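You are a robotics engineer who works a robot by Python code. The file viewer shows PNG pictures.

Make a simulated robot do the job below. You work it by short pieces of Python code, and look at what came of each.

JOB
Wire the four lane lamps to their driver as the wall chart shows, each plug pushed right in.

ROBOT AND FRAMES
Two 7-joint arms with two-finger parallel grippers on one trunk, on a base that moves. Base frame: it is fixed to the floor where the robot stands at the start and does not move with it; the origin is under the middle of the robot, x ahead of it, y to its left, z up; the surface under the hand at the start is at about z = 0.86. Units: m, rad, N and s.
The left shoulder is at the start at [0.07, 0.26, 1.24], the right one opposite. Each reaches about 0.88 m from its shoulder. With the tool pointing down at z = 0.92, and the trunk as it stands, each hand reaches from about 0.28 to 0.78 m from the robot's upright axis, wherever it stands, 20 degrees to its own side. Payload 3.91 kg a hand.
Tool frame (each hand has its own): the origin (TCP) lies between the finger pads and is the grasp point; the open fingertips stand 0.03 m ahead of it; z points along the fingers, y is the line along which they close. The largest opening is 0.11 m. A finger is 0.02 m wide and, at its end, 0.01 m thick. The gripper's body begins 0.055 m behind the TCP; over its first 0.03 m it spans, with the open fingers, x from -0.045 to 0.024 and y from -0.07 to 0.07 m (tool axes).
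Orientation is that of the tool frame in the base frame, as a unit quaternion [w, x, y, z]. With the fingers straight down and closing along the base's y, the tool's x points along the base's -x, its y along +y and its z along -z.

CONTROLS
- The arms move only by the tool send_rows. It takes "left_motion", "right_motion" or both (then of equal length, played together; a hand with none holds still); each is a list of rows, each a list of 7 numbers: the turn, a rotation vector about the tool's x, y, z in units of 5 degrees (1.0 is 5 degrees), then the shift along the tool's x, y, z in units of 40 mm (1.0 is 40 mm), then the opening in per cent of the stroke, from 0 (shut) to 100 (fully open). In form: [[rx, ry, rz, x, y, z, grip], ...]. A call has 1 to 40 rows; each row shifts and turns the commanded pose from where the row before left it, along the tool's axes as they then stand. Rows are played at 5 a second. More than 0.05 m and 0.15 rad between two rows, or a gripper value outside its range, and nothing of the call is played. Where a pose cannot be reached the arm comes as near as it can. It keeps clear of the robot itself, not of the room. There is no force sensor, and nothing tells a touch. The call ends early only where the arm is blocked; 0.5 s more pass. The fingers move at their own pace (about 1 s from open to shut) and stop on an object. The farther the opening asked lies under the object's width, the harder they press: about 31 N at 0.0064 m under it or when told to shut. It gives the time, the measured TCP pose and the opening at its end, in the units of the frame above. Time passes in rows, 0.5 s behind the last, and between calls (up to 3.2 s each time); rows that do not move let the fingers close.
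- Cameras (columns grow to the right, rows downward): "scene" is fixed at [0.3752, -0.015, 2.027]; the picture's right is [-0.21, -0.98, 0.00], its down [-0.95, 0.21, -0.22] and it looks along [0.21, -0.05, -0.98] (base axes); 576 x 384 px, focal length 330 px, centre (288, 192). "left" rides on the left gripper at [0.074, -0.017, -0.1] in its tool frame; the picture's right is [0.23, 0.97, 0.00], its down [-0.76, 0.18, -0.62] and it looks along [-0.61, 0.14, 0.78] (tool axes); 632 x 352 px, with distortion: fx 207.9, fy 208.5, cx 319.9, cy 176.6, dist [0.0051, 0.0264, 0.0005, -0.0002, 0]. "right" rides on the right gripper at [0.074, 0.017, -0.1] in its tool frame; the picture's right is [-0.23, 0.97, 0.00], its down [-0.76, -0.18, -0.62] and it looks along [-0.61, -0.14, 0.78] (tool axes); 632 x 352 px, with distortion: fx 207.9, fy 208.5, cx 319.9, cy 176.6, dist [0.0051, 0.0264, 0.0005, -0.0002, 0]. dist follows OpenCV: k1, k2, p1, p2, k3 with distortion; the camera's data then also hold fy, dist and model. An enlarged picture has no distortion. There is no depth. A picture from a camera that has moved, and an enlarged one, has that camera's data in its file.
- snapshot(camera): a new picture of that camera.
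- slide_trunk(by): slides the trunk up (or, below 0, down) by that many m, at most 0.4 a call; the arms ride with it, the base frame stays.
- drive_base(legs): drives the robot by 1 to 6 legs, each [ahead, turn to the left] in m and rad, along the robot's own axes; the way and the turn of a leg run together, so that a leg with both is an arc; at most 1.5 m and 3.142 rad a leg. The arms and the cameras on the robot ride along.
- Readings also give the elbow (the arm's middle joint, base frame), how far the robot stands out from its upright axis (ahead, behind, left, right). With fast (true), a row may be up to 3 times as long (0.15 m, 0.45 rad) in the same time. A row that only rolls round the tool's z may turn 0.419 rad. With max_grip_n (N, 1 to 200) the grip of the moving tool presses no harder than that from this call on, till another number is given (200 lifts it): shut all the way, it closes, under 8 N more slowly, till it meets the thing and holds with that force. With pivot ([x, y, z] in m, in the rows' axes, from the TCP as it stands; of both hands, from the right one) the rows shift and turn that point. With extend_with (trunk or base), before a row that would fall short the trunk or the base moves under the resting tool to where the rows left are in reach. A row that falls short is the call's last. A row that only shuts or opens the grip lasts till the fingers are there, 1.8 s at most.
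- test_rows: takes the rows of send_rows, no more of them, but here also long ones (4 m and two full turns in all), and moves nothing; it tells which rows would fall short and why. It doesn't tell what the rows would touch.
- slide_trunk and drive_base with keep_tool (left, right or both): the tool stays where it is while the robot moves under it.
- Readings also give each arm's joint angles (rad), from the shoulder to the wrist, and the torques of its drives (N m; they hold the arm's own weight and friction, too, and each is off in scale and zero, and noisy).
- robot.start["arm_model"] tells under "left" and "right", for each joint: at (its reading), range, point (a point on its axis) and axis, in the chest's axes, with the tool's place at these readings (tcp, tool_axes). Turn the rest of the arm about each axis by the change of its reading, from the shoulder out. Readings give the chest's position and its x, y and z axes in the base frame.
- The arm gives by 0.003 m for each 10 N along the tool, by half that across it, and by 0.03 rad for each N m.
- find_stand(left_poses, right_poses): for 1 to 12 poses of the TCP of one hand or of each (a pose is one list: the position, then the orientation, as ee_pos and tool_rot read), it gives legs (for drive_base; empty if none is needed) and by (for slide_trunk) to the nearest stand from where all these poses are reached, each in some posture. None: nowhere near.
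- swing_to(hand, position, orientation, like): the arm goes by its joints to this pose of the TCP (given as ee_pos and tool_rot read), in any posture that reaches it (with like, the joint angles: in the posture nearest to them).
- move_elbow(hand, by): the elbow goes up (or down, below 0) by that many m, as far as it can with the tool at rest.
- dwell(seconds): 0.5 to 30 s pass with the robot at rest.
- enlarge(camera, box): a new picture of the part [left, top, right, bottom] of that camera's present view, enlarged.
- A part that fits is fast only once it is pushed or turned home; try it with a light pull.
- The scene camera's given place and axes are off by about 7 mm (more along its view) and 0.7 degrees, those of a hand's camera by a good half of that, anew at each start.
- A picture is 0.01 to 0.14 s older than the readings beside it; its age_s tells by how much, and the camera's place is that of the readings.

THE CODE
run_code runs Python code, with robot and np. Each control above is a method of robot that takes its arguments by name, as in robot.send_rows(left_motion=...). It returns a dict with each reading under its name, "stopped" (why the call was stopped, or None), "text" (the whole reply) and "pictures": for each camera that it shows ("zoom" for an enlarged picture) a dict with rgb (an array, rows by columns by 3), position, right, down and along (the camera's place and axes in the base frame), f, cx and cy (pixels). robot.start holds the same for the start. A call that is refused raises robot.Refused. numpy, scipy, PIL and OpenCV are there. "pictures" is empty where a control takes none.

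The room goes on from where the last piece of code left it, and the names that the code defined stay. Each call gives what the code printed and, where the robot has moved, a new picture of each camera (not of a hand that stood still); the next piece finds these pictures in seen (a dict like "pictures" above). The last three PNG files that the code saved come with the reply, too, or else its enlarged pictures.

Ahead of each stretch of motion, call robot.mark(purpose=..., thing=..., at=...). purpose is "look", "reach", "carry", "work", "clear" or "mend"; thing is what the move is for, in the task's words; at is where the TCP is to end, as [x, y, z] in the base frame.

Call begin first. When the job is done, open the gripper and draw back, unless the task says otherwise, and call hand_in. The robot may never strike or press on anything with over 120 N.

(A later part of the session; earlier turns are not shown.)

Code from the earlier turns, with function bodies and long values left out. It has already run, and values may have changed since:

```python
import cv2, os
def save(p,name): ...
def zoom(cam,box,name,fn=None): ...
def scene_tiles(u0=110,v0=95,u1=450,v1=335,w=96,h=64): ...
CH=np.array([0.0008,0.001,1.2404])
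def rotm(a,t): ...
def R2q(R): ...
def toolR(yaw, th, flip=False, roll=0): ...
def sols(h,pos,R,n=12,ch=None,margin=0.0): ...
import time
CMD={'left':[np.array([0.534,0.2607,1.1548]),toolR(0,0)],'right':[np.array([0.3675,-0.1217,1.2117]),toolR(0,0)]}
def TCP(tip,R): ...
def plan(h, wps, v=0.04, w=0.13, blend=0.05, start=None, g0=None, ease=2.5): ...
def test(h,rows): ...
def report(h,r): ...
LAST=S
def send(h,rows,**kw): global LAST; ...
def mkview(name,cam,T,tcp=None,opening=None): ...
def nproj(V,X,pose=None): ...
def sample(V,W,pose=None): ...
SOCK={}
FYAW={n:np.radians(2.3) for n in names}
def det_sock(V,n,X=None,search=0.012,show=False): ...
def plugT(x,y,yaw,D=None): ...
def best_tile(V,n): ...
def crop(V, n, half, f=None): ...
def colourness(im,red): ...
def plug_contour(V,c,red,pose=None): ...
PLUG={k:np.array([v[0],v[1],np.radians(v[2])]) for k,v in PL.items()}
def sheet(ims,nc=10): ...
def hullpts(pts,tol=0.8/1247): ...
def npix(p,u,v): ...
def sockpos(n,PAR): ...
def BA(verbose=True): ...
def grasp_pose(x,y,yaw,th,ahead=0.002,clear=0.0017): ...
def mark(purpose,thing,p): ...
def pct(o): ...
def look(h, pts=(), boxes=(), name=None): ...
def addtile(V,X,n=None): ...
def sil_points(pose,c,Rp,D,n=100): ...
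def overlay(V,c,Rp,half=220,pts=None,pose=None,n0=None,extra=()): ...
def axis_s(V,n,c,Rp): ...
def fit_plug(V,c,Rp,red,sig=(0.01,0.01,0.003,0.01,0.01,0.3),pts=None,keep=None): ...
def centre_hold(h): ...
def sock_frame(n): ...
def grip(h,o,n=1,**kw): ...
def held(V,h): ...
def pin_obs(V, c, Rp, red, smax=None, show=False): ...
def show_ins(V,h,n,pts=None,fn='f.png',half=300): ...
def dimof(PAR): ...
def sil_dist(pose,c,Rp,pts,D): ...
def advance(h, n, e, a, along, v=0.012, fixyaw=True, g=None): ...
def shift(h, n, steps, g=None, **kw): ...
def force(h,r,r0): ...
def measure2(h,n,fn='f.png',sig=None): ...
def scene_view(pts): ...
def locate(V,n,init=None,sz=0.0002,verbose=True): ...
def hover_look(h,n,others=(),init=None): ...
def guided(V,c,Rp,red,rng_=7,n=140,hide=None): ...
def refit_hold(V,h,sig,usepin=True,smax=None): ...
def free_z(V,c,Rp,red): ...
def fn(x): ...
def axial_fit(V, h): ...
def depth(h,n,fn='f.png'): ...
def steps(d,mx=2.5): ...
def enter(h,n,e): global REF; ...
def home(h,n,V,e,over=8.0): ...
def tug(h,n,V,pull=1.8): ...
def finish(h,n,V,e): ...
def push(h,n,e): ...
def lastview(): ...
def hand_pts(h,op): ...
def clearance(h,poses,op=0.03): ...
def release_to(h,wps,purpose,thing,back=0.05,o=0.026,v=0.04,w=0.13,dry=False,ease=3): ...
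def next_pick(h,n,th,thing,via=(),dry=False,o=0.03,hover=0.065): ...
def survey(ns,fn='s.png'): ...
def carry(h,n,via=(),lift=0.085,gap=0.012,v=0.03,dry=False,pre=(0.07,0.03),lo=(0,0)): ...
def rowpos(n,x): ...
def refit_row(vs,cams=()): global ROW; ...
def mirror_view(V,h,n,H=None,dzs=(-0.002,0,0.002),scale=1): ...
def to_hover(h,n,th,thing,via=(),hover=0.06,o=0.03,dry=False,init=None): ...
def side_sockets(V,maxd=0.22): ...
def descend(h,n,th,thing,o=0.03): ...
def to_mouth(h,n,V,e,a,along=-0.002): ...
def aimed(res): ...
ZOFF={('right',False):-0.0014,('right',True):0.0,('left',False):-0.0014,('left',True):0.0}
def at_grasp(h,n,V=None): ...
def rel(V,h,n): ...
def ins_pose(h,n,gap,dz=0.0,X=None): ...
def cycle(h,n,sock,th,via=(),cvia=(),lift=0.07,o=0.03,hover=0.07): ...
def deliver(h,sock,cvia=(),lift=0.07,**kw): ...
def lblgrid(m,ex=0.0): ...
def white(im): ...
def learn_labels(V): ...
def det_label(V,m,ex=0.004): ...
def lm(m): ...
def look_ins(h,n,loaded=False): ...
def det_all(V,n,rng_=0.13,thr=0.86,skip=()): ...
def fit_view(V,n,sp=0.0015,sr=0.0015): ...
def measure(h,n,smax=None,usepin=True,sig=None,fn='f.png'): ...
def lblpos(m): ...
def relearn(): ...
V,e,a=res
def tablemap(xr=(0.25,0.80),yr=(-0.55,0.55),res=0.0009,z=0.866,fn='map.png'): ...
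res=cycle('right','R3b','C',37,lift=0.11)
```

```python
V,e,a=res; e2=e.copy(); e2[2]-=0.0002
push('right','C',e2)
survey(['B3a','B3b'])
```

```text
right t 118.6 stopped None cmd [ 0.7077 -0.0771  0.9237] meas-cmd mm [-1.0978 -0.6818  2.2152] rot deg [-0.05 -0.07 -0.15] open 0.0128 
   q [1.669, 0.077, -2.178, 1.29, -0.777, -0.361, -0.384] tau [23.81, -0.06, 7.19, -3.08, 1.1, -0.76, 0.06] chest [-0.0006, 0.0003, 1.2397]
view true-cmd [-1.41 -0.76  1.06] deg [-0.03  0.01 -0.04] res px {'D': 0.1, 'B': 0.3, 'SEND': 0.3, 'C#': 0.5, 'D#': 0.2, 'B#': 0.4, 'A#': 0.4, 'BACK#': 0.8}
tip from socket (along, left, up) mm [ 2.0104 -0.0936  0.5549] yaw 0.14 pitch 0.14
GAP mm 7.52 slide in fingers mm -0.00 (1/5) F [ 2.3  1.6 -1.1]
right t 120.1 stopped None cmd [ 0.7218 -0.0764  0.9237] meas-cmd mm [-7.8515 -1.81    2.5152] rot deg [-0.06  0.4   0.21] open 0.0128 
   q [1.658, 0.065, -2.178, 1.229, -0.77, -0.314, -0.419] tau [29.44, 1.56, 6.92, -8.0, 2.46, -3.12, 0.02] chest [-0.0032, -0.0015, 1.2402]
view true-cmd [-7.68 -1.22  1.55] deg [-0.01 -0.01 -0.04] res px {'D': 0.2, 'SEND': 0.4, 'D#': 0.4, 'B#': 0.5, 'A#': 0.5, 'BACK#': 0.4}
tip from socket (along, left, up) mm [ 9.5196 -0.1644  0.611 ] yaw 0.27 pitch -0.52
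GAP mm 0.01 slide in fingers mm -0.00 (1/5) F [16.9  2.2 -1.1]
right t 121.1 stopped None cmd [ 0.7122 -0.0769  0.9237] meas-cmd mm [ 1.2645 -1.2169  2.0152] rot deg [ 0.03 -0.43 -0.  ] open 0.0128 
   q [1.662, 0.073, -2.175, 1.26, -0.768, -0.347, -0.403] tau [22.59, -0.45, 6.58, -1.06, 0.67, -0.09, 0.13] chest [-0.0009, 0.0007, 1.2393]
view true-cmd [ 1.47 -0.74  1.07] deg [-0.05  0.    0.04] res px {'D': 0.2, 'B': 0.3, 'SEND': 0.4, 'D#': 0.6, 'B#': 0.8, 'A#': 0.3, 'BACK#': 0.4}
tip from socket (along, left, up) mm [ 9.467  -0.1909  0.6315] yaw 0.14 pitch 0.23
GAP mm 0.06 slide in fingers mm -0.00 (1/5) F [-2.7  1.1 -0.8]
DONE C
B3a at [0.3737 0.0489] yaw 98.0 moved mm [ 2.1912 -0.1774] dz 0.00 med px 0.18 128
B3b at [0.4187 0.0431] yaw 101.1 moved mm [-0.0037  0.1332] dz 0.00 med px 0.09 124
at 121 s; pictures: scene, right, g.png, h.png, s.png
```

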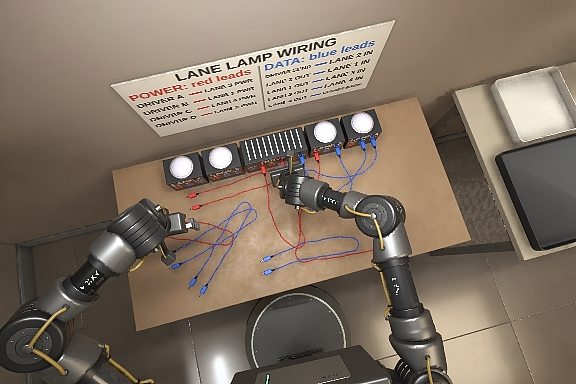

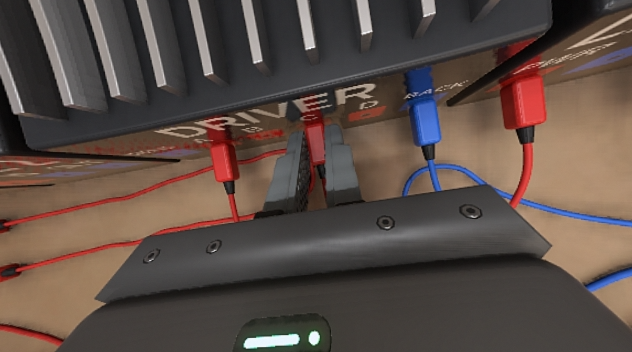

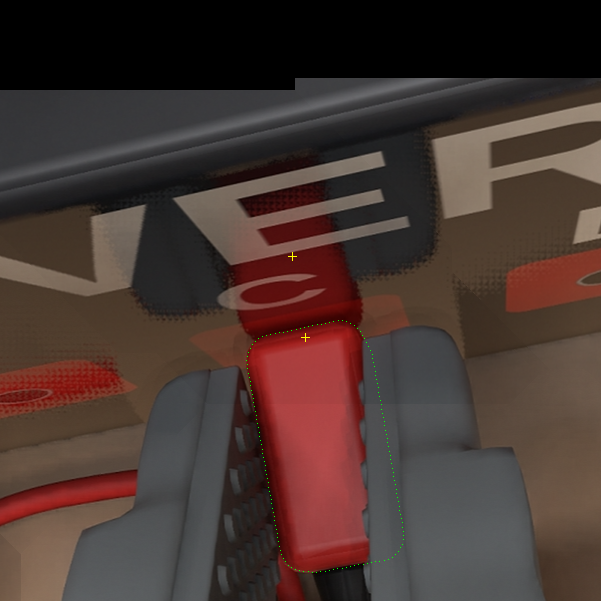

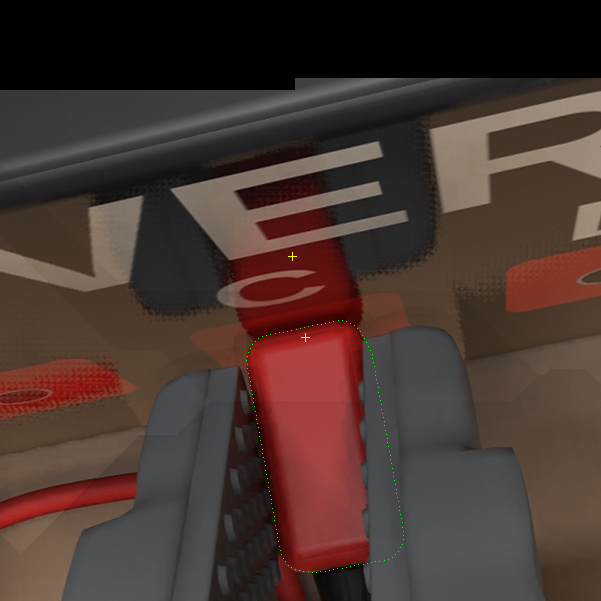

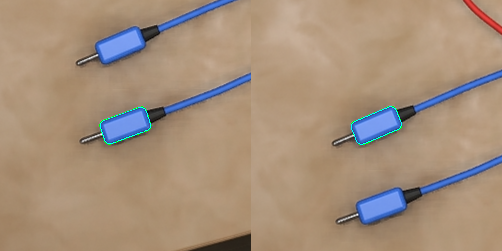

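```python
ZOFF[('right',False)]=-0.0004
res=cycle('right','B3a','L3I',37,lift=0.12)
```

```text
19 every row is in reach clear mm: fingers-box 29 body-box 81 body-table 48 body-plugs 107
right t 121.8 stopped None cmd [ 0.7122 -0.0769  0.9237] meas-cmd mm [ 0.2645 -1.2169  0.3152] rot deg [ 0.03 -0.43 -0.  ] open 0.0259 
   q [1.662, 0.075, -2.175, 1.265, -0.768, -0.354, -0.401] tau [25.42, -0.4, 6.83, -2.63, 0.5, -0.66, 0.16] chest [-0.001, 0.0007, 1.2393]
right t 126.3 stopped None cmd [0.3759 0.033  0.8926] meas-cmd mm [ 1.2551 -0.7706 -1.2359] rot deg [-0.04 -0.14 -0.13] open 0.0296 
   q [1.588, 0.23, -2.168, 2.037, -0.361, -0.208, -1.696] tau [19.6, 1.09, 7.83, 1.64, 1.39, -0.04, 0.08] chest [0.0011, 0.0006, 1.2381]
B3a at [0.372  0.0492] yaw 98.0 moved mm [-1.694   0.3686] dz -0.38 med px 0.32 92
size-based dz 0.51 mm, med 0.12 n 115
in tool mm [-0.8552 -2.1064 29.1124] yaw off -0.1
25 every row is in reach clear mm: fingers-box 30 body-box 70 body-table 53 body-plugs 75
right t 126.8 stopped None cmd [0.3759 0.033  0.8926] meas-cmd mm [ 1.3551 -0.6706 -1.4359] rot deg [-0.04 -0.14 -0.13] open 0.0129 
   q [1.588, 0.23, -2.168, 2.035, -0.361, -0.208, -1.696] tau [18.79, -0.58, 7.65, 1.45, 1.43, 0.02, 0.17] chest [0.0011, 0.0006, 1.2382]
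right t 132.2 stopped None cmd [ 0.6948 -0.2458  0.9244] meas-cmd mm [ 1.1925 -0.6781  0.7152] rot deg [-0.4  -0.07  0.04] open 0.0129 
   q [1.677, 0.497, -2.157, 1.506, -0.663, -0.403, -0.665] tau [22.95, -0.58, 8.15, -1.03, 0.99, -0.58, -0.01] chest [0.0004, 0.0005, 1.2403]
view true-cmd [ 1.09 -1.04  0.21] deg [-0.05 -0.02  0.06] res px {'L3I': 0.2, 'L4P': 0.4, 'L3I#': 0.5, 'L3O#': 0.4, 'L3P#': 0.4, 'L4P#': 0.1, 'BACK#': 0.9}
hold change mm [ 0.1592 -0.1605  0.0099] deg [ 0.02 -0.    1.07] med px 0.82 68 pin off -0.00 r 1.65 res 0.1 | free dz 0.40
tip from socket (along, left, up) mm [-10.8005  -0.7345   0.6334] yaw 1.16 pitch 0.02
4 rows
right t 133.1 stopped None cmd [ 0.7041 -0.2448  0.9241] meas-cmd mm [ 0.7955 -0.6925  1.1436] rot deg [ 0.15 -0.27  0.08] open 0.0129 
   q [1.669, 0.487, -2.15, 1.47, -0.656, -0.384, -0.67] tau [23.38, -0.53, 7.78, -2.07, 0.86, -0.5, 0.1] chest [0.0004, 0.0005, 1.2403]
view true-cmd [ 0.26 -1.18  0.54] deg [-0.01 -0.03 -0.02] res px {'L3I': 0.4, 'L4P': 0.2, 'L3I#': 0.5, 'L3O#': 0.8, 'L3P#': 0.6, 'L4P#': 0.6, 'BACK#': 1.0}
hold change mm [-0.0033 -0.0104  0.0106] deg [ 0.01 -0.   -0.05] med px 0.85 68 pin off -0.00 r 1.65 res 0.2 | free dz 0.39
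tip from socket (along, left, up) mm [-2.2396 -0.5192  0.7828] yaw 0.63 pitch 0.19
at 133 s; pictures: scene, right, g.png, f.png, m.png
```

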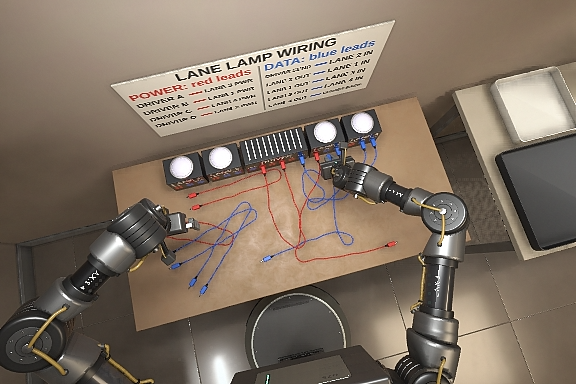

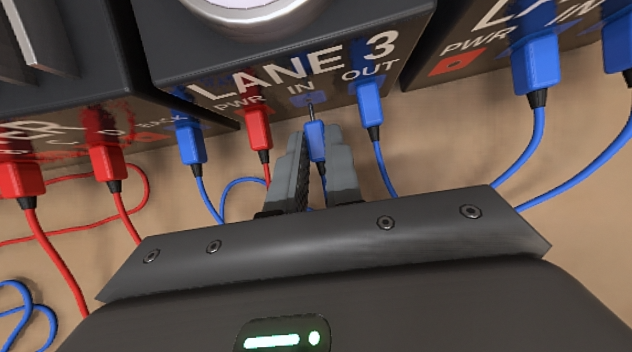

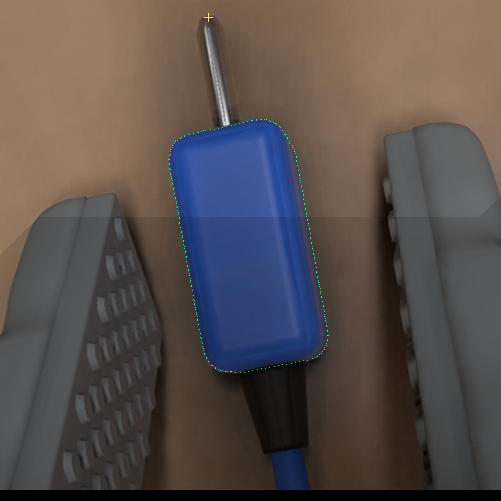

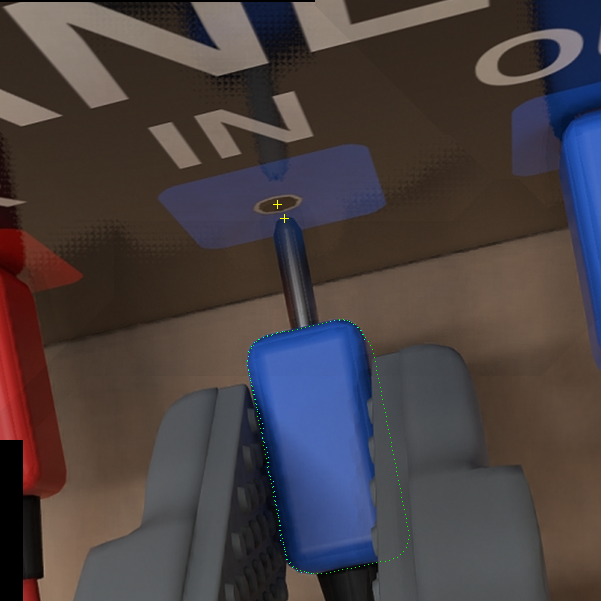

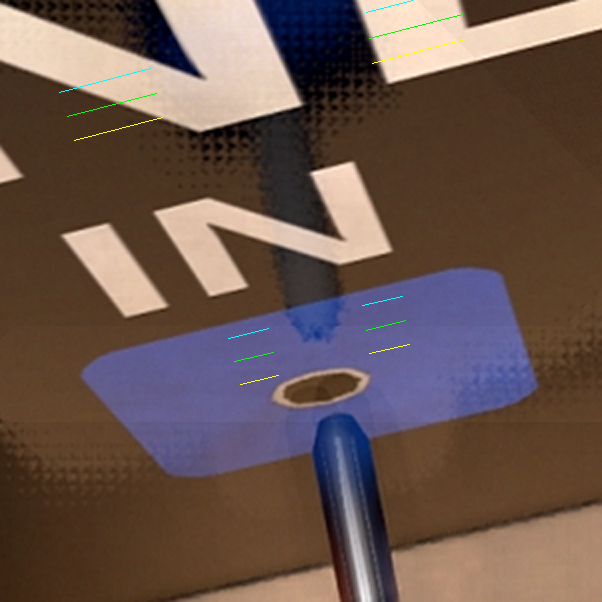

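```python
V,e,a=res; e2=e.copy(); e2[2]+=0.0002
push('right','L3I',e2)
survey(['R3a','B3b'])
```

```text
right t 134.7 stopped None cmd [ 0.7099 -0.244   0.9231] meas-cmd mm [-0.2094 -1.6132  0.0263] rot deg [ 0.15 -0.05  0.08] open 0.0129 
   q [1.663, 0.476, -2.149, 1.442, -0.653, -0.37, -0.681] tau [23.71, -0.74, 7.42, -1.67, 1.11, -0.68, -0.01] chest [0.0001, 0.0005, 1.2404]
view true-cmd [-0.64 -1.1   0.58] deg [ 0.01  0.   -0.01] res px {'L4P': 0.2, 'L3I#': 0.4, 'L3O#': 0.8, 'L3P#': 0.2, 'L4P#': 0.3, 'BACK#': 0.2}
tip from socket (along, left, up) mm [ 2.7006  0.1358 -0.1756] yaw 0.64 pitch 0.18
GAP mm 11.23 slide in fingers mm -0.10 (6/8) F [ 0.8  0.4 -0.2]
right t 136.6 stopped None cmd [ 0.7284 -0.243   0.9231] meas-cmd mm [-6.9112 -1.872   0.9263] rot deg [-0.08  0.3   0.01] open 0.0129 
   q [1.651, 0.447, -2.142, 1.365, -0.658, -0.325, -0.7] tau [26.54, 0.21, 8.85, -4.75, 2.57, -2.32, 0.03] chest [-0.0022, 0.0007, 1.2416]
view true-cmd [-7.64 -1.23  0.87] deg [-0.02 -0.    0.01] res px {'L4P': 0.1, 'L3I#': 0.3, 'L3O#': 0.3, 'L4P#': 0.1, 'BACK#': 0.5}
tip from socket (along, left, up) mm [14.0372  0.1617 -0.2532] yaw 0.49 pitch -0.30
GAP mm -0.11 slide in fingers mm -0.10 (6/8) F [12.3  0.2 -1.2]
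right t 137.7 stopped None cmd [ 0.7189 -0.2435  0.9231] meas-cmd mm [ 2.3658 -1.2809  0.5263] rot deg [ 0.01 -0.42 -0.21] open 0.0129 
   q [1.655, 0.459, -2.14, 1.393, -0.654, -0.351, -0.693] tau [23.81, -0.55, 7.53, -0.95, 0.6, -0.38, 0.14] chest [0.0008, 0.0004, 1.2409]
view true-cmd [ 1.61 -0.65  0.47] deg [-0.   -0.01  0.05] res px {'L4P': 0.3, 'L3I#': 0.2, 'L3O#': 0.5, 'L4P#': 0.1, 'BACK#': 0.4}
tip from socket (along, left, up) mm [14.0433  0.1621 -0.2302] yaw 0.34 pitch 0.25
GAP mm -0.12 slide in fingers mm -0.10 (6/8) F [-3.7 -0.2  2.4]
DONE L3I
R3a at [ 0.3789 -0.3936] yaw -83.2 moved mm [-0.1643  0.3751] dz 0.00 med px 0.17 118
B3b at [0.4189 0.043 ] yaw 102.2 moved mm [ 0.2443 -0.1254] dz 0.00 med px 0.09 124
at 138 s; pictures: scene, right, g.png, h.png, s.png
```

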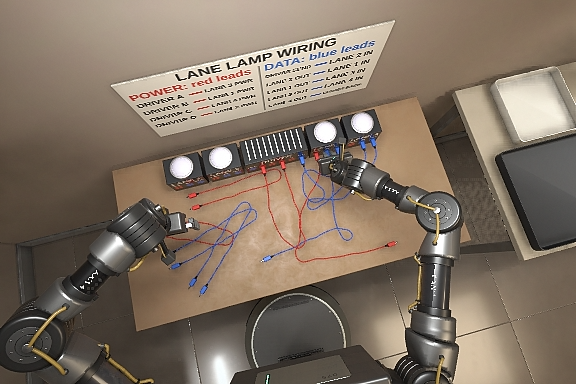

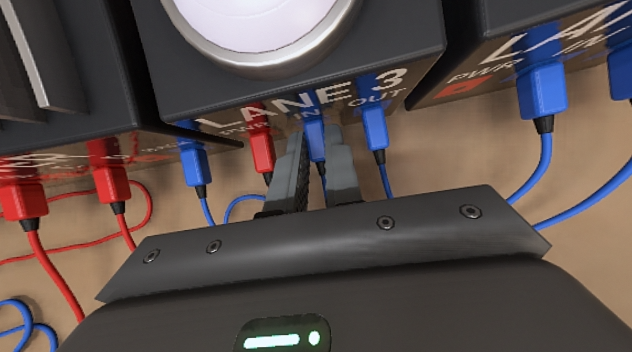

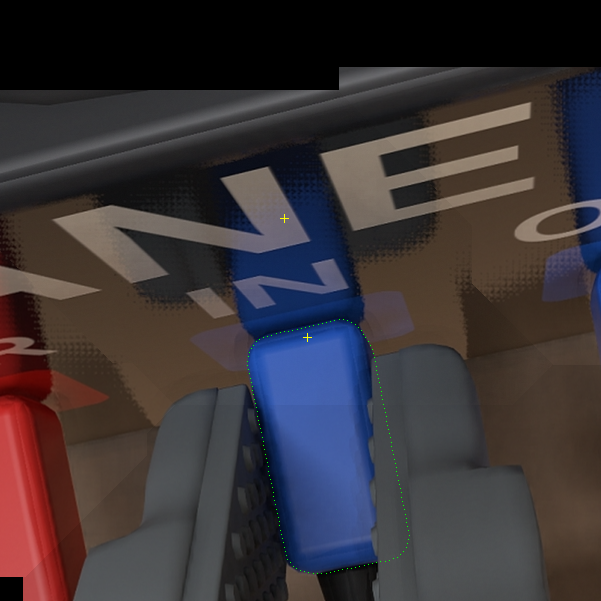

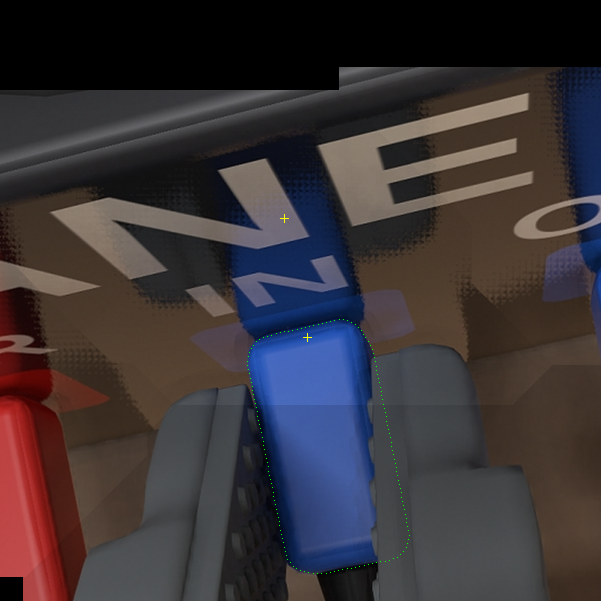

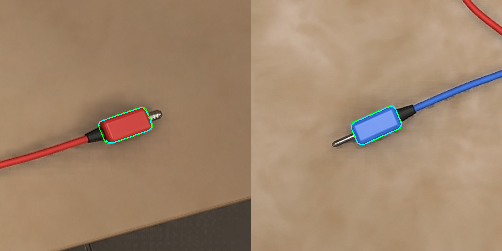

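```python
ZOFF[('right',True)]=-0.0008
res=cycle('right','R3a','L4P',37,lift=0.11)
```

```text
18 every row is in reach clear mm: fingers-box 32 body-box 82 body-table 48 body-plugs 109
right t 138.8 stopped None cmd [ 0.7189 -0.2435  0.9231] meas-cmd mm [-0.3342 -1.2809  0.9263] rot deg [ 0.01 -0.42 -0.21] open 0.0259 
   q [1.655, 0.461, -2.14, 1.398, -0.654, -0.354, -0.691] tau [23.96, -0.39, 7.32, -1.74, 0.91, -0.47, 0.15] chest [0.0007, -0.0011, 1.2412]
right t 142.8 stopped None cmd [ 0.377  -0.3777  0.8926] meas-cmd mm [-0.5074  0.2525 -0.0359] rot deg [0.15 0.09 0.11] open 0.0301 
   q [1.747, 0.291, -2.567, 2.258, -1.356, -0.307, 1.81] tau [17.87, -0.47, 3.1, 1.73, -1.19, 0.04, 0.11] chest [0.0002, -0.0002, 1.2405]
R3a at [ 0.3788 -0.3938] yaw -83.4 moved mm [-0.1043 -0.2227] dz 0.06 med px 0.16 122
size-based dz 0.33 mm, med 0.12 n 113
in tool mm [-1.6285 -0.0316 29.3096] yaw off 0.3
24 every row is in reach clear mm: fingers-box 26 body-box 69 body-table 53 body-plugs 71
right t 143.6 stopped None cmd [ 0.377  -0.3777  0.8926] meas-cmd mm [-0.5074  0.1525 -0.0359] rot deg [0.08 0.01 0.14] open 0.0129 
   q [1.747, 0.291, -2.567, 2.258, -1.356, -0.307, 1.81] tau [18.73, -0.14, 2.92, 1.69, -1.3, 0.16, 0.08] chest [0.0002, -0.0001, 1.2405]
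right t 148.8 stopped None cmd [ 0.7046 -0.3404  0.9254] meas-cmd mm [ 0.8963 -1.6583  0.4019] rot deg [ 0.07 -0.13 -0.29] open 0.0129 
   q [1.649, 0.684, -2.112, 1.442, -0.595, -0.304, -0.895] tau [22.8, -0.69, 8.2, -1.36, 1.28, -0.64, 0.04] chest [-0.0001, -0.0003, 1.2404]
view true-cmd [ 0.63 -1.07  0.32] deg [-0.01 -0.02  0.01] res px {'L4P': 0.2, 'L4P#': 0.3, 'L4I#': 0.5, 'L3O#': 0.5, 'L4O#': 0.3, 'L3I#': 0.7}
hold change mm [-0.1571 -0.2223  0.0033] deg [ 0.08 -0.   -0.01] med px 0.47 64 pin off 0.02 r 2.42 res -1.5 | free dz 0.09
tip from socket (along, left, up) mm [-11.5007  -1.2969   0.8553] yaw -0.24 pitch 0.20
4 rows
right t 149.7 stopped None cmd [ 0.7141 -0.3394  0.9249] meas-cmd mm [ 0.1635 -0.6093  0.5873] rot deg [ 0.04 -0.13  0.07] open 0.0129 
   q [1.642, 0.668, -2.108, 1.4, -0.586, -0.278, -0.913] tau [22.49, -0.6, 8.26, -1.4, 1.12, -0.48, 0.0] chest [-0.0, -0.0001, 1.2404]
view true-cmd [-0.21 -1.    0.21] deg [-0.02 -0.03  0.05] res px {'L4P': 0.4, 'L4P#': 0.6, 'L4I#': 0.4, 'L3O#': 0.9, 'L4O#': 0.3, 'L3I#': 1.4}
hold change mm [ 0.004  -0.0075  0.0118] deg [ 0.01 -0.   -0.28] med px 0.45 64 pin off -0.05 r 2.62 res -0.0 | free dz 0.01
tip from socket (along, left, up) mm [-2.7273 -0.4142  0.3304] yaw -0.02 pitch 0.27
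at 150 s; pictures: scene, right, g.png, f.png, m.png
```

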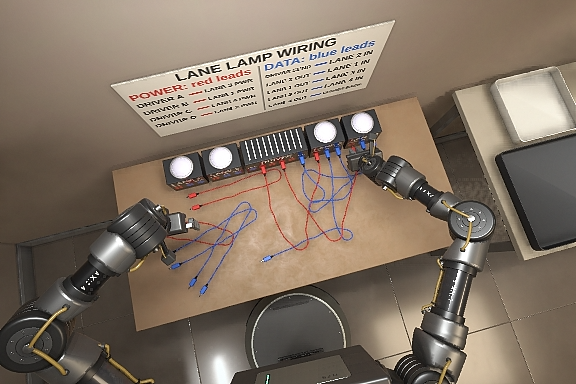

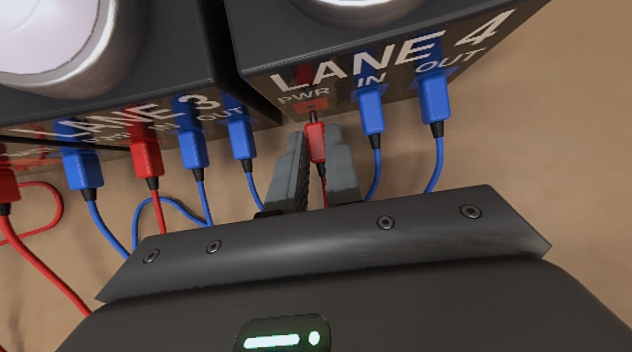

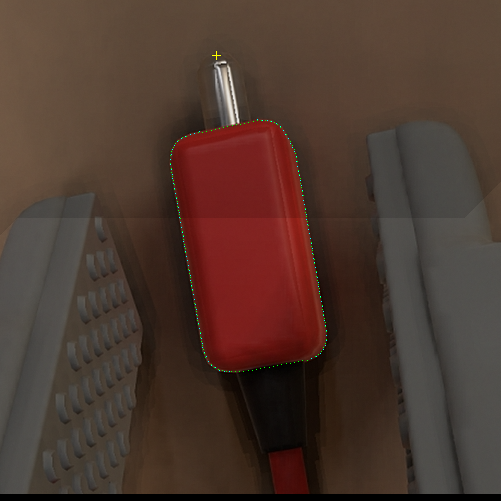

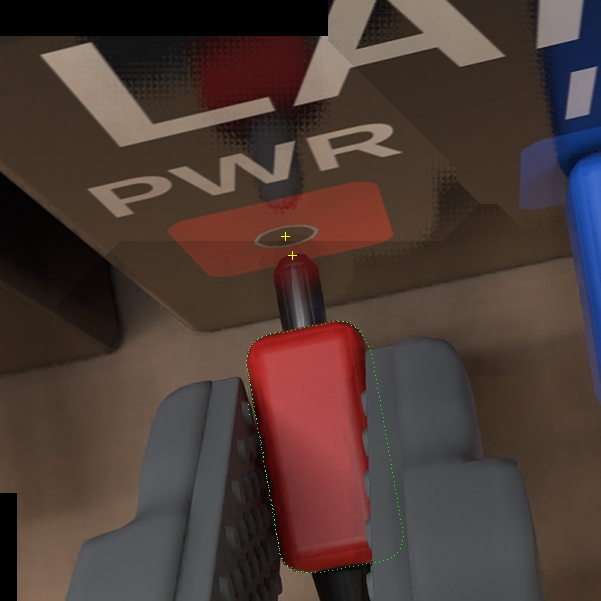

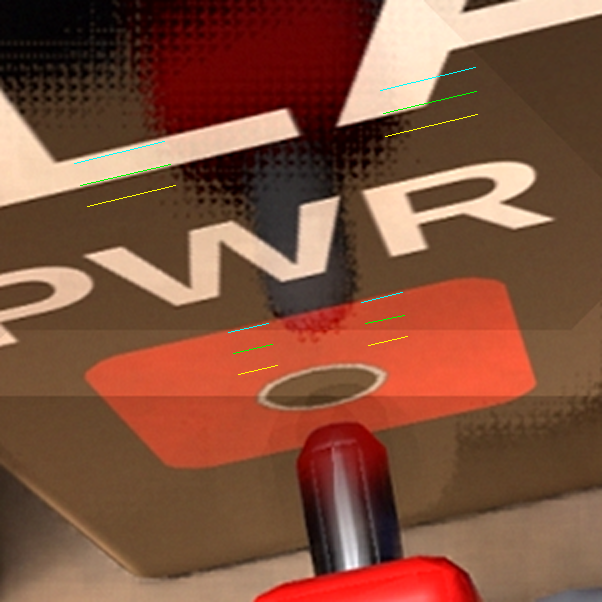

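```python
V,e,a=res; e2=e.copy(); e2[2]+=0.0005
push('right','L4P',e2)
tablemap()
```

```text
right t 151.2 stopped None cmd [ 0.7204 -0.3386  0.9241] meas-cmd mm [-1.6339 -0.7503 -0.4823] rot deg [-0.03 -0.14 -0.08] open 0.0129 
   q [1.655, 0.646, -2.14, 1.375, -0.576, -0.253, -0.899] tau [23.53, -2.06, 8.96, -1.71, 1.7, -0.66, 0.1] chest [-0.0005, -0.0007, 1.237]
view true-cmd [-1.71 -0.9   0.31] deg [ 0.01 -0.   -0.01] res px {'L4P#': 0.2, 'L4I#': 0.3, 'L3O#': 0.2, 'L4O#': 0.3, 'L3I#': 0.4}
tip from socket (along, left, up) mm [ 2.0063  0.0985 -0.578 ] yaw -0.07 pitch 0.02
GAP mm 7.52 slide in fingers mm -0.05 (7/8) F [ 2.7  0.9 -0.1]
right t 152.7 stopped None cmd [ 0.7342 -0.3379  0.9241] meas-cmd mm [-6.7836 -1.2628  1.0177] rot deg [0.09 0.59 0.21] open 0.0129 
   q [1.648, 0.618, -2.135, 1.311, -0.585, -0.206, -0.911] tau [29.02, -2.26, 11.06, -6.71, 4.06, -2.56, 0.11] chest [-0.0032, -0.0005, 1.2359]
view true-cmd [-7.55 -1.47  0.73] deg [ 0.01  0.   -0.05] res px {'L4P#': 0.2, 'L4I#': 0.5, 'L3O#': 0.4, 'L4O#': 0.6, 'L3I#': 0.4}
tip from socket (along, left, up) mm [ 9.594   0.029  -0.6618] yaw 0.18 pitch -0.71
GAP mm -0.07 slide in fingers mm -0.05 (7/8) F [18.  -0.8 -0.4]
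right t 153.8 stopped None cmd [ 0.7248 -0.3384  0.9241] meas-cmd mm [ 2.2213 -0.6755  0.5177] rot deg [ 0.04 -0.24  0.07] open 0.0129 
   q [1.649, 0.635, -2.133, 1.347, -0.574, -0.241, -0.908] tau [24.21, -1.16, 8.81, -1.65, 1.26, -0.24, 0.03] chest [0.0009, -0.0001, 1.237]
view true-cmd [ 1.47 -0.86  0.17] deg [ 0.    0.   -0.01] res px {'L4P#': 0.2, 'L4I#': 0.4, 'L3O#': 0.3, 'L4O#': 0.2, 'L3I#': 0.2}
tip from socket (along, left, up) mm [ 9.6316  0.0104 -0.5534] yaw -0.04 pitch 0.25
GAP mm -0.11 slide in fingers mm -0.05 (8/8) F [-1.7  0.5  2.6]
DONE L4P
at 154 s; pictures: scene, right, g.png, h.png, map.png
```

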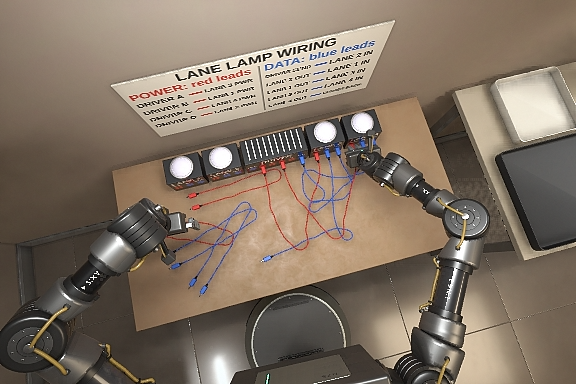

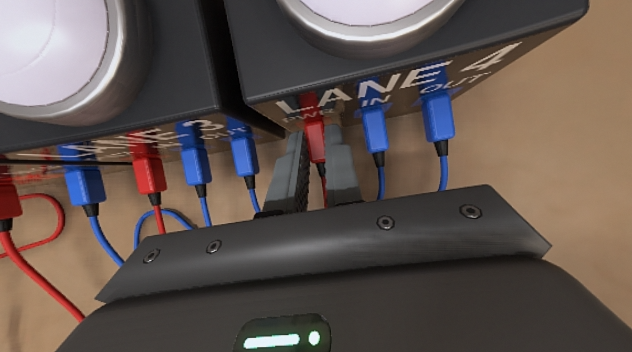

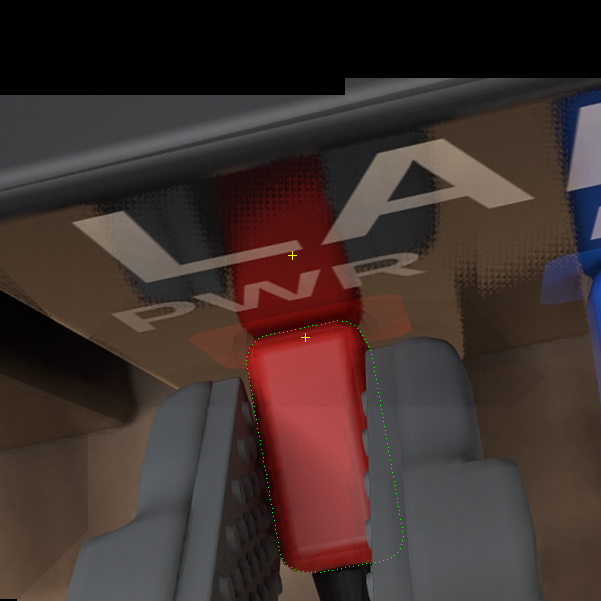

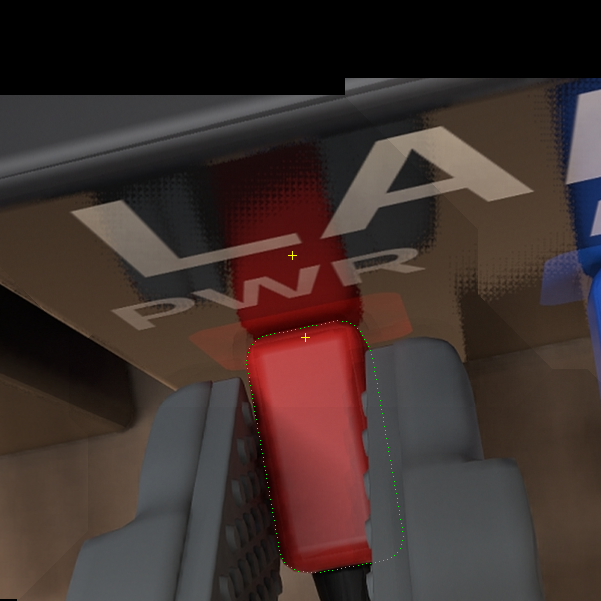

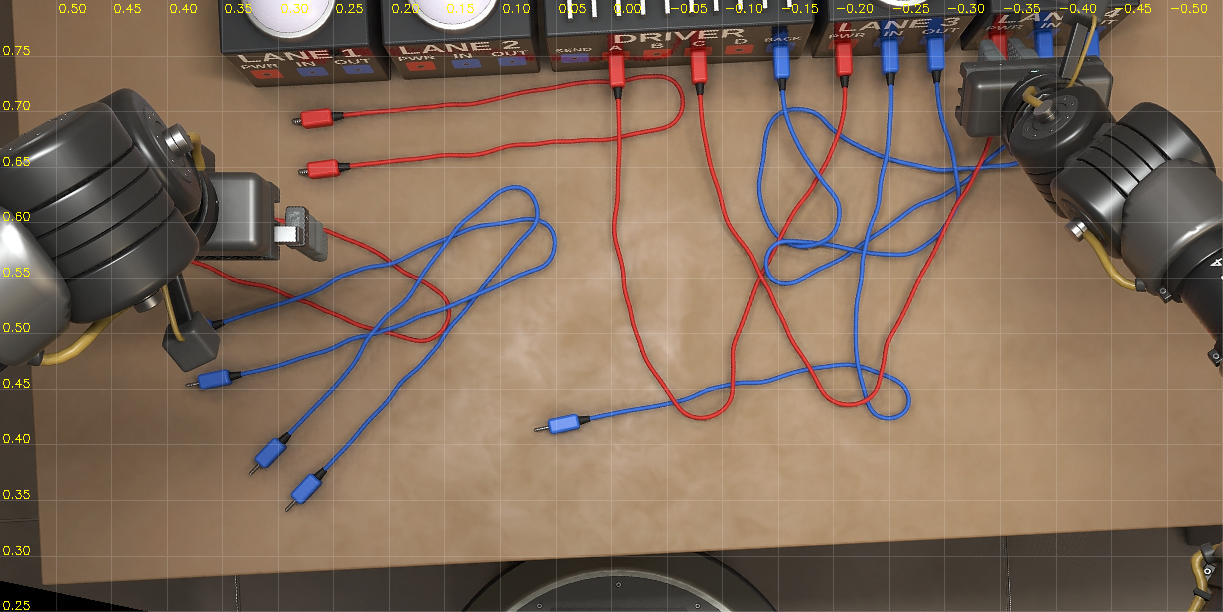

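```python
def feas(h,pos,R,dz=0,turn=0,dx=0,n=10,margin=0.02):
    Rz=rotm([0,0,1],-turn); ss=sols(h,Rz@(pos-[dx,0,0]),Rz@R,n,CH+[0,0,dz],margin); return len(ss)
def ins_generic(n,th,extra=0.008):
    Xs,Rs=sock_frame(n); R=toolR(np.degrees(FYAW[n]),th,True); return TCP(Xs-Rs[:,0]*(0.012-extra),R),R
for dz in(0,-0.06,0.06):
    for th in(28,31,34,37):
        s='dz %.2f th %d: '%(dz,th)
        for n in['D','B','L1P']: s+='%s %d  '%(n,feas('left',*ins_generic(n,th),dz))
        for n in['R1a','B3b','B2a','B1a']: s+='%s %d  '%(n,feas('left',*grasp_pose(*PLUG[n],th),dz))
        print(s)
```

```text
dz 0.00 th 28: D 0  B 8  L1P 10  R1a 7  B3b 8  B2a 7  B1a 8  
dz 0.00 th 31: D 0  B 9  L1P 10  R1a 0  B3b 0  B2a 9  B1a 9  
dz 0.00 th 34: D 0  B 9  L1P 10  R1a 0  B3b 0  B2a 8  B1a 7  
dz 0.00 th 37: D 0  B 8  L1P 10  R1a 0  B3b 0  B2a 8  B1a 7  
dz -0.06 th 28: D 0  B 9  L1P 8  R1a 9  B3b 9  B2a 6  B1a 8  
dz -0.06 th 31: D 0  B 8  L1P 10  R1a 0  B3b 8  B2a 7  B1a 7  
dz -0.06 th 34: D 0  B 9  L1P 8  R1a 0  B3b 0  B2a 5  B1a 9  
dz -0.06 th 37: D 10  B 9  L1P 10  R1a 0  B3b 0  B2a 8  B1a 8  
dz 0.06 th 28: D 0  B 7  L1P 10  R1a 0  B3b 7  B2a 8  B1a 9  
dz 0.06 th 31: D 0  B 9  L1P 9  R1a 0  B3b 0  B2a 8  B1a 9  
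dz 0.06 th 34: D 0  B 10  L1P 10  R1a 0  B3b 0  B2a 7  B1a 8  
dz 0.06 th 37: D 0  B 7  L1P 9  R1a 0  B3b 0  B2a 9  B1a 7
at 154 s; pictures: none, as the robot has not moved
```

```python
def maxth(fn,ths):
    for th in ths:
        if fn(th): return th
    return None
t=time.time()
for dz,turn,dx in[(-0.06,0,0),(-0.1,0,0),(-0.14,0,0),(-0.18,0,0),(-0.1,0.2,0),(-0.1,-0.2,0),(-0.1,0,0.05)]:
    s='dz %.2f turn %.1f dx %.2f: '%(dz,turn,dx)
    for n in['R1a','B3b','B2a','B1a']: s+='%s<=%s  '%(n,maxth(lambda th:feas('left',*grasp_pose(*PLUG[n],th),dz,turn,dx,n=5,margin=0.01),[40,37,35,33,31,29,27]))
    for n in['D','B']: s+='%s>=%s  '%(n,maxth(lambda th:feas('left',*ins_generic(n,th),dz,turn,dx,n=5,margin=0.01),[28,31,34,37,40,43]))
    print(s)
print(time.time()-t)
```

```text
dz -0.06 turn 0.0 dx 0.00: R1a<=29  B3b<=31  B2a<=40  B1a<=40  D>=37  B>=28  
dz -0.10 turn 0.0 dx 0.00: R1a<=29  B3b<=31  B2a<=40  B1a<=40  D>=37  B>=28  
dz -0.14 turn 0.0 dx 0.00: R1a<=27  B3b<=33  B2a<=40  B1a<=40  D>=37  B>=28  
dz -0.18 turn 0.0 dx 0.00: R1a<=None  B3b<=33  B2a<=40  B1a<=40  D>=40  B>=28  
dz -0.10 turn 0.2 dx 0.00: R1a<=None  B3b<=None  B2a<=40  B1a<=40  D>=None  B>=None  
dz -0.10 turn -0.2 dx 0.00: R1a<=37  B3b<=40  B2a<=40  B1a<=40  D>=28  B>=28  
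dz -0.10 turn 0.0 dx 0.05: R1a<=37  B3b<=33  B2a<=40  B1a<=40  D>=31  B>=28  
50.46864080429077
at 154 s; pictures: none, as the robot has not moved
```

```python
for dz,turn,dx in[(0,-0.2,0),(0,-0.28,0),(0,-0.35,0)]:
    s='dz %.2f turn %.2f dx %.2f: '%(dz,turn,dx)
    for n in['R1a','B3b','B2a','B1a','R4a']: s+='%s<=%s  '%(n,maxth(lambda th:feas('left',*grasp_pose(*PLUG[n],th),dz,turn,dx,n=5,margin=0.01),[42,39,37,35,33,31,29,27]))
    for n in['D','B','L1P']: s+='%s>=%s  '%(n,maxth(lambda th:feas('left',*ins_generic(n,th),dz,turn,dx,n=5,margin=0.01),[22,28,31,34,37,40,43]))
    print(s)
ps=[list(map(float,p))+R2q(R) for p,R in[grasp_pose(*PLUG['R1a'],37),grasp_pose(*PLUG['B3b'],37),grasp_pose(*PLUG['B2a'],37),grasp_pose(*PLUG['R4a'],37),ins_generic('D',37),ins_generic('L1P',37)]]
print(robot.find_stand(left_poses=ps)['text'])
print(LAST['text'])
```

```text
dz 0.00 turn -0.20 dx 0.00: R1a<=39  B3b<=42  B2a<=42  B1a<=42  R4a<=42  D>=22  B>=22  L1P>=22  
dz 0.00 turn -0.28 dx 0.00: R1a<=42  B3b<=42  B2a<=42  B1a<=42  R4a<=42  D>=22  B>=22  L1P>=22  
dz 0.00 turn -0.35 dx 0.00: R1a<=42  B3b<=42  B2a<=42  B1a<=42  R4a<=42  D>=22  B>=22  L1P>=22  
legs: [[0.0, -0.464], [0.1677, 0.0], [0.0, 0.464]]
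by: 0.0
time_s: 153.8
left_ee_pos: [0.5341, 0.2607, 1.1536]
left_tool_rot: [-0.001, 0.0, 1.0, 0.0]
left_opening: 0.1098
left_joint angles: [2.171, 0.534, -1.953, 1.686, -1.461, 0.499, 2.651]
left_joint torques: [19.33, -3.39, 6.33, -4.87, -0.02, 0.12, 0.08]
left_elbow: [0.3568, 0.4288, 1.4182]
right_ee_pos: [0.727, -0.3391, 0.9246]
right_tool_rot: [-0.009, 0.948, 0.026, 0.319]
right_opening: 0.0129
right_joint angles: [1.649, 0.635, -2.133, 1.347, -0.574, -0.241, -0.908]
right_joint torques: [24.21, -1.16, 8.81, -1.65, 1.26, -0.24, 0.03]
right_elbow: [0.3918, -0.4651, 1.2466]
right joints allow a turn about the tool's z of: [6.283, -2.269]
trunk travel left (down, up): [-0.75, 0.19]
robot x, y, heading: [-0.0001, 0.0, -0.004]
stands out: [0.753, 0.284, 0.506, 0.547]
chest position: [0.0009, -0.0001, 1.237]
chest axes: [[1.0, 0.0008, -0.0008], [-0.0008, 1.0, 0.0002], [0.0008, -0.0002, 1.0]]
at 154 s; pictures: scene
```

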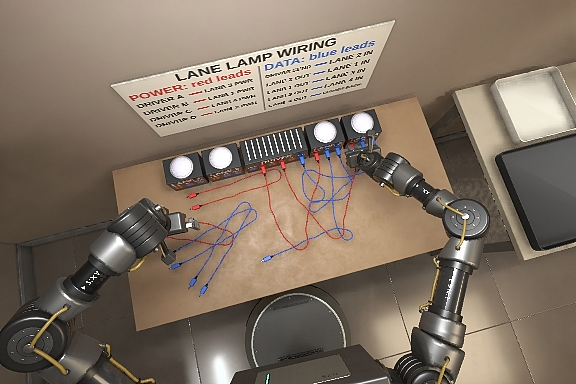

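```python
Rp_=CMD['right'][1]
release_to('right',[(np.array([0.55,-0.36,1.12]),Rp_,60)],'clear','right hand, its plugs done')
def turn_base(ang,thing):
    global LAST
    x0,y0,h0=LAST['robot x, y, heading']; Rz=rotm([0,0,1],ang); mark('reach',thing,Rz@CMD['left'][0])
    r=robot.drive_base(legs=[[0.0,float(ang)]]); LAST=r; print(r['text'])
    x1,y1,h1=r['robot x, y, heading']; Rz=rotm([0,0,1],h1-h0)
    for h in CMD:
        CMD[h]=[Rz@(CMD[h][0]-[x0,y0,0])+[x1,y1,0],Rz@CMD[h][1]]; report(h,r)
turn_base(-0.27,'red lead plug for DRIVER B')
```

```text
10 every row is in reach clear mm: fingers-box 31 body-box 86 body-table 130 body-plugs 114
right t 154.4 stopped None cmd [ 0.7248 -0.3384  0.9241] meas-cmd mm [ 0.2213 -0.8755  1.8177] rot deg [ 0.04 -0.24  0.07] open 0.0259 
   q [1.651, 0.635, -2.131, 1.347, -0.576, -0.239, -0.908] tau [23.71, 0.26, 7.4, -1.39, 1.22, -0.48, 0.07] chest [-0.0002, 0.0004, 1.2382]
right t 157.4 stopped None cmd [ 0.55 -0.36  1.12] meas-cmd mm [ 0.3 -1.7 -0.6] rot deg [ 0.15 -0.28  0.1 ] open 0.0661 
   q [2.196, 1.007, -2.065, 2.145, -1.103, -0.264, -0.543] tau [15.8, -7.26, 8.1, -2.47, 0.66, -0.59, 0.08] chest [0.0, -0.0005, 1.2412]
time_s: 159.1
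left_ee_pos: [0.5832, 0.1115, 1.1548]
left_tool_rot: [0.0, 0.131, 0.991, 0.0]
left_opening: 0.1098
left_joint angles: [2.162, 0.536, -1.951, 1.691, -1.456, 0.49, 2.655]
left_joint torques: [19.37, -3.58, 6.3, -4.52, 0.03, 0.01, 0.05]
left_elbow: [0.4558, 0.3219, 1.4227]
right_ee_pos: [0.4357, -0.4935, 1.1187]
right_tool_rot: [0.032, 0.943, -0.099, 0.316]
right_opening: 0.0661
right_joint angles: [2.196, 1.009, -2.063, 2.147, -1.105, -0.264, -0.543]
right_joint torques: [15.49, -6.9, 8.46, -1.53, 0.78, -0.64, 0.09]
right_elbow: [0.1028, -0.6127, 1.363]
trunk travel left (down, up): [-0.752, 0.188]
robot x, y, heading: [0.0032, 0.0006, -0.268]
stands out: [0.585, 0.284, 0.506, 0.643]
chest position: [-0.0013, -0.0003, 1.2405]
chest axes: [[0.9655, -0.2603, 0.0], [0.2603, 0.9655, 0.0007], [-0.0002, -0.0007, 1.0]]
left t 159.1 stopped None cmd [0.587  0.1128 1.1548] meas-cmd mm [-3.8167 -1.3454  0.    ] rot deg [0.   0.   0.07] open 0.1098 
   q [2.162, 0.536, -1.951, 1.691, -1.456, 0.49, 2.655] tau [19.37, -3.58, 6.3, -4.52, 0.03, 0.01, 0.05] chest [-0.0013, -0.0003, 1.2405]
right t 159.1 stopped None cmd [ 0.4405 -0.4905  1.12  ] meas-cmd mm [-4.7944 -2.9751 -1.3   ] rot deg [ 0.11 -0.11  0.1 ] open 0.0661 
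   q [2.196, 1.009, -2.063, 2.147, -1.105, -0.264, -0.543] tau [15.49, -6.9, 8.46, -1.53, 0.78, -0.64, 0.09] chest [-0.0013, -0.0003, 1.2405]
at 159 s; pictures: scene, right, left
```

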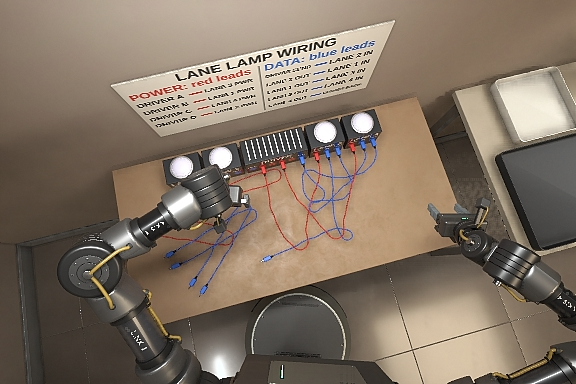

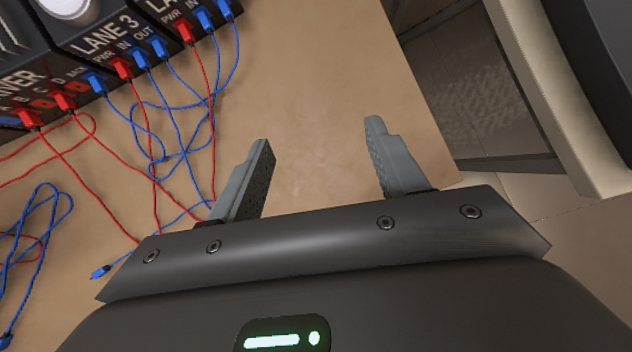

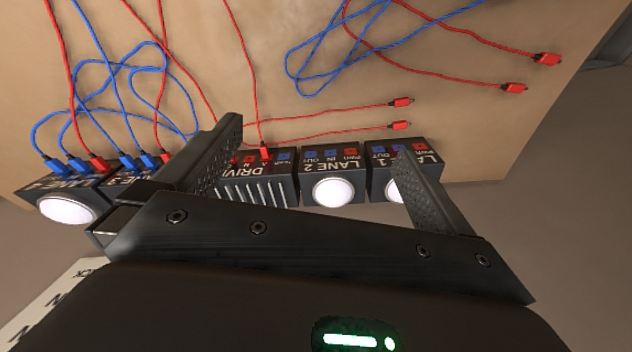

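```python
CMD['left'][0]=np.array([0.5832,0.1113,1.1548]); CMD['left'][1]=rotm([0,0,1],np.radians(0.05))@CMD['left'][1]
CMD['right'][0]=np.array([0.436,-0.4925,1.12])
V=look('left',[SOCK[m] for m in ['L1P','L1I','L1O','L2P','L2I','L2O','SEND','B']]+[plugT(*PLUG[n])[0] for n in['R1a','R1b','R4a','R4b']])
V['so']={}
for m in['L1P','L1I','L1O','L2P','L2I','L2O','SEND','B']:
    uv,sc,im=det_sock(V,m,search=0.008); print(m,round(sc,2),((uv-nproj(V,SOCK[m]))*1247).round(1) if uv is not None else None)
    if sc>0.9: V['so'][m]=uv
fit_view(V,'L2I',0.003,0.001)
old={n:PLUG[n].copy() for n in PLUG}
for n in['R1a','R1b','R4a','R4b']: locate(V,n)
VL1=V
zoom('left',[370,85,476,144],'a')
```

```text
L1P 0.96 [-4.4  1. ]
L1I 0.94 [-4.1  0.6]
L1O 0.97 [-4.   0.5]
L2P 0.98 [-3.7  0.5]
L2I 0.98 [-3.3  0.6]
L2O 0.97 [-3.2  0.4]
SEND 0.97 [-3.4  0.1]
B 0.98 [-3.1 -0.2]
view true-cmd [-0.35  1.21  0.34] deg [-0.   -0.    0.02] res px {'L1P': 0.4, 'L1I': 0.1, 'L1O': 0.1, 'L2P': 0.1, 'L2I': 0.2, 'L2O': 0.1, 'SEND': 0.4, 'B': 0.5}
R1a at [0.6473 0.2592] yaw 97.2 moved mm [-0.5962  0.3461] dz -0.05 med px 0.24 122
R1b at [0.6928 0.2649] yaw 97.1 moved mm [-0.5804  0.2694] dz -0.05 med px 0.21 115
R4a at [0.5927 0.4708] yaw 74.7 moved mm [-0.2279  0.5699] dz -0.07 med px 0.27 123
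R4b at [0.6324 0.4471] yaw 80.0 moved mm [-0.2122  0.6351] dz -0.09 med px 0.47 125
at 159 s; pictures: a.png
```

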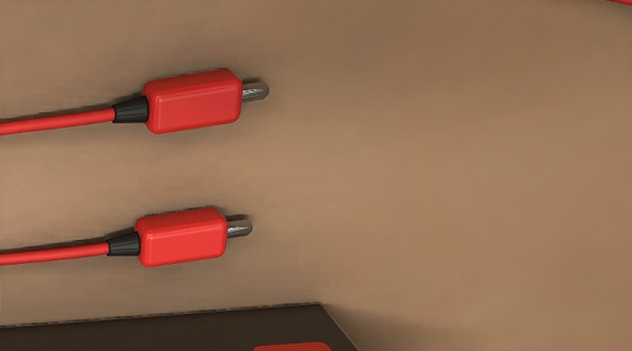

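```python
CMD['left'][0]=CMD['left'][0]+[-0.0002,0.0007,0]
pg,Rg=grasp_pose(*PLUG['R1a'],37)
rows,poses=plan('left',[(pg+[-0.015,0,0.09],Rg,pct(0.032)),(pg,Rg,pct(0.03))],blend=0.04,ease=3); t=test('left',rows); print(len(rows),t,clearance('left',poses))
if 'every row' in t:
    mark('reach','red lead plug for DRIVER B',pg); send('left',rows); ZOFF[('left',True)]=-0.0003; V,ok=at_grasp('left','R1a'); print(ok)
```

```text
16 every row is in reach clear mm: fingers-box 42 body-box 8 body-table 48 body-plugs 122
left t 163.0 stopped None cmd [0.6493 0.2433 0.8926] meas-cmd mm [ 0.5147 -0.6858  0.0641] rot deg [-0.01  0.17 -0.  ] open 0.03 
   q [1.663, 0.199, -2.58, 1.121, -1.34, 0.318, 1.22] tau [24.03, 0.19, 1.81, -4.33, -1.14, -0.12, 0.09] chest [0.0002, -0.0001, 1.2409]
view true-cmd [ 0.72 -0.22  0.1 ] deg [-0.01 -0.    0.01] res px {'L1P': 0.1, 'L1I': 0.3}
R1a at [0.6475 0.2594] yaw 97.2 moved mm [0.17   0.2092] dz -0.19 med px 0.22 121
size-based dz -0.27 mm, med 0.09 n 112
in tool mm [-1.8668 -0.3408 29.9287] yaw off -0.1
True
at 163 s; pictures: scene, left, g.png
```

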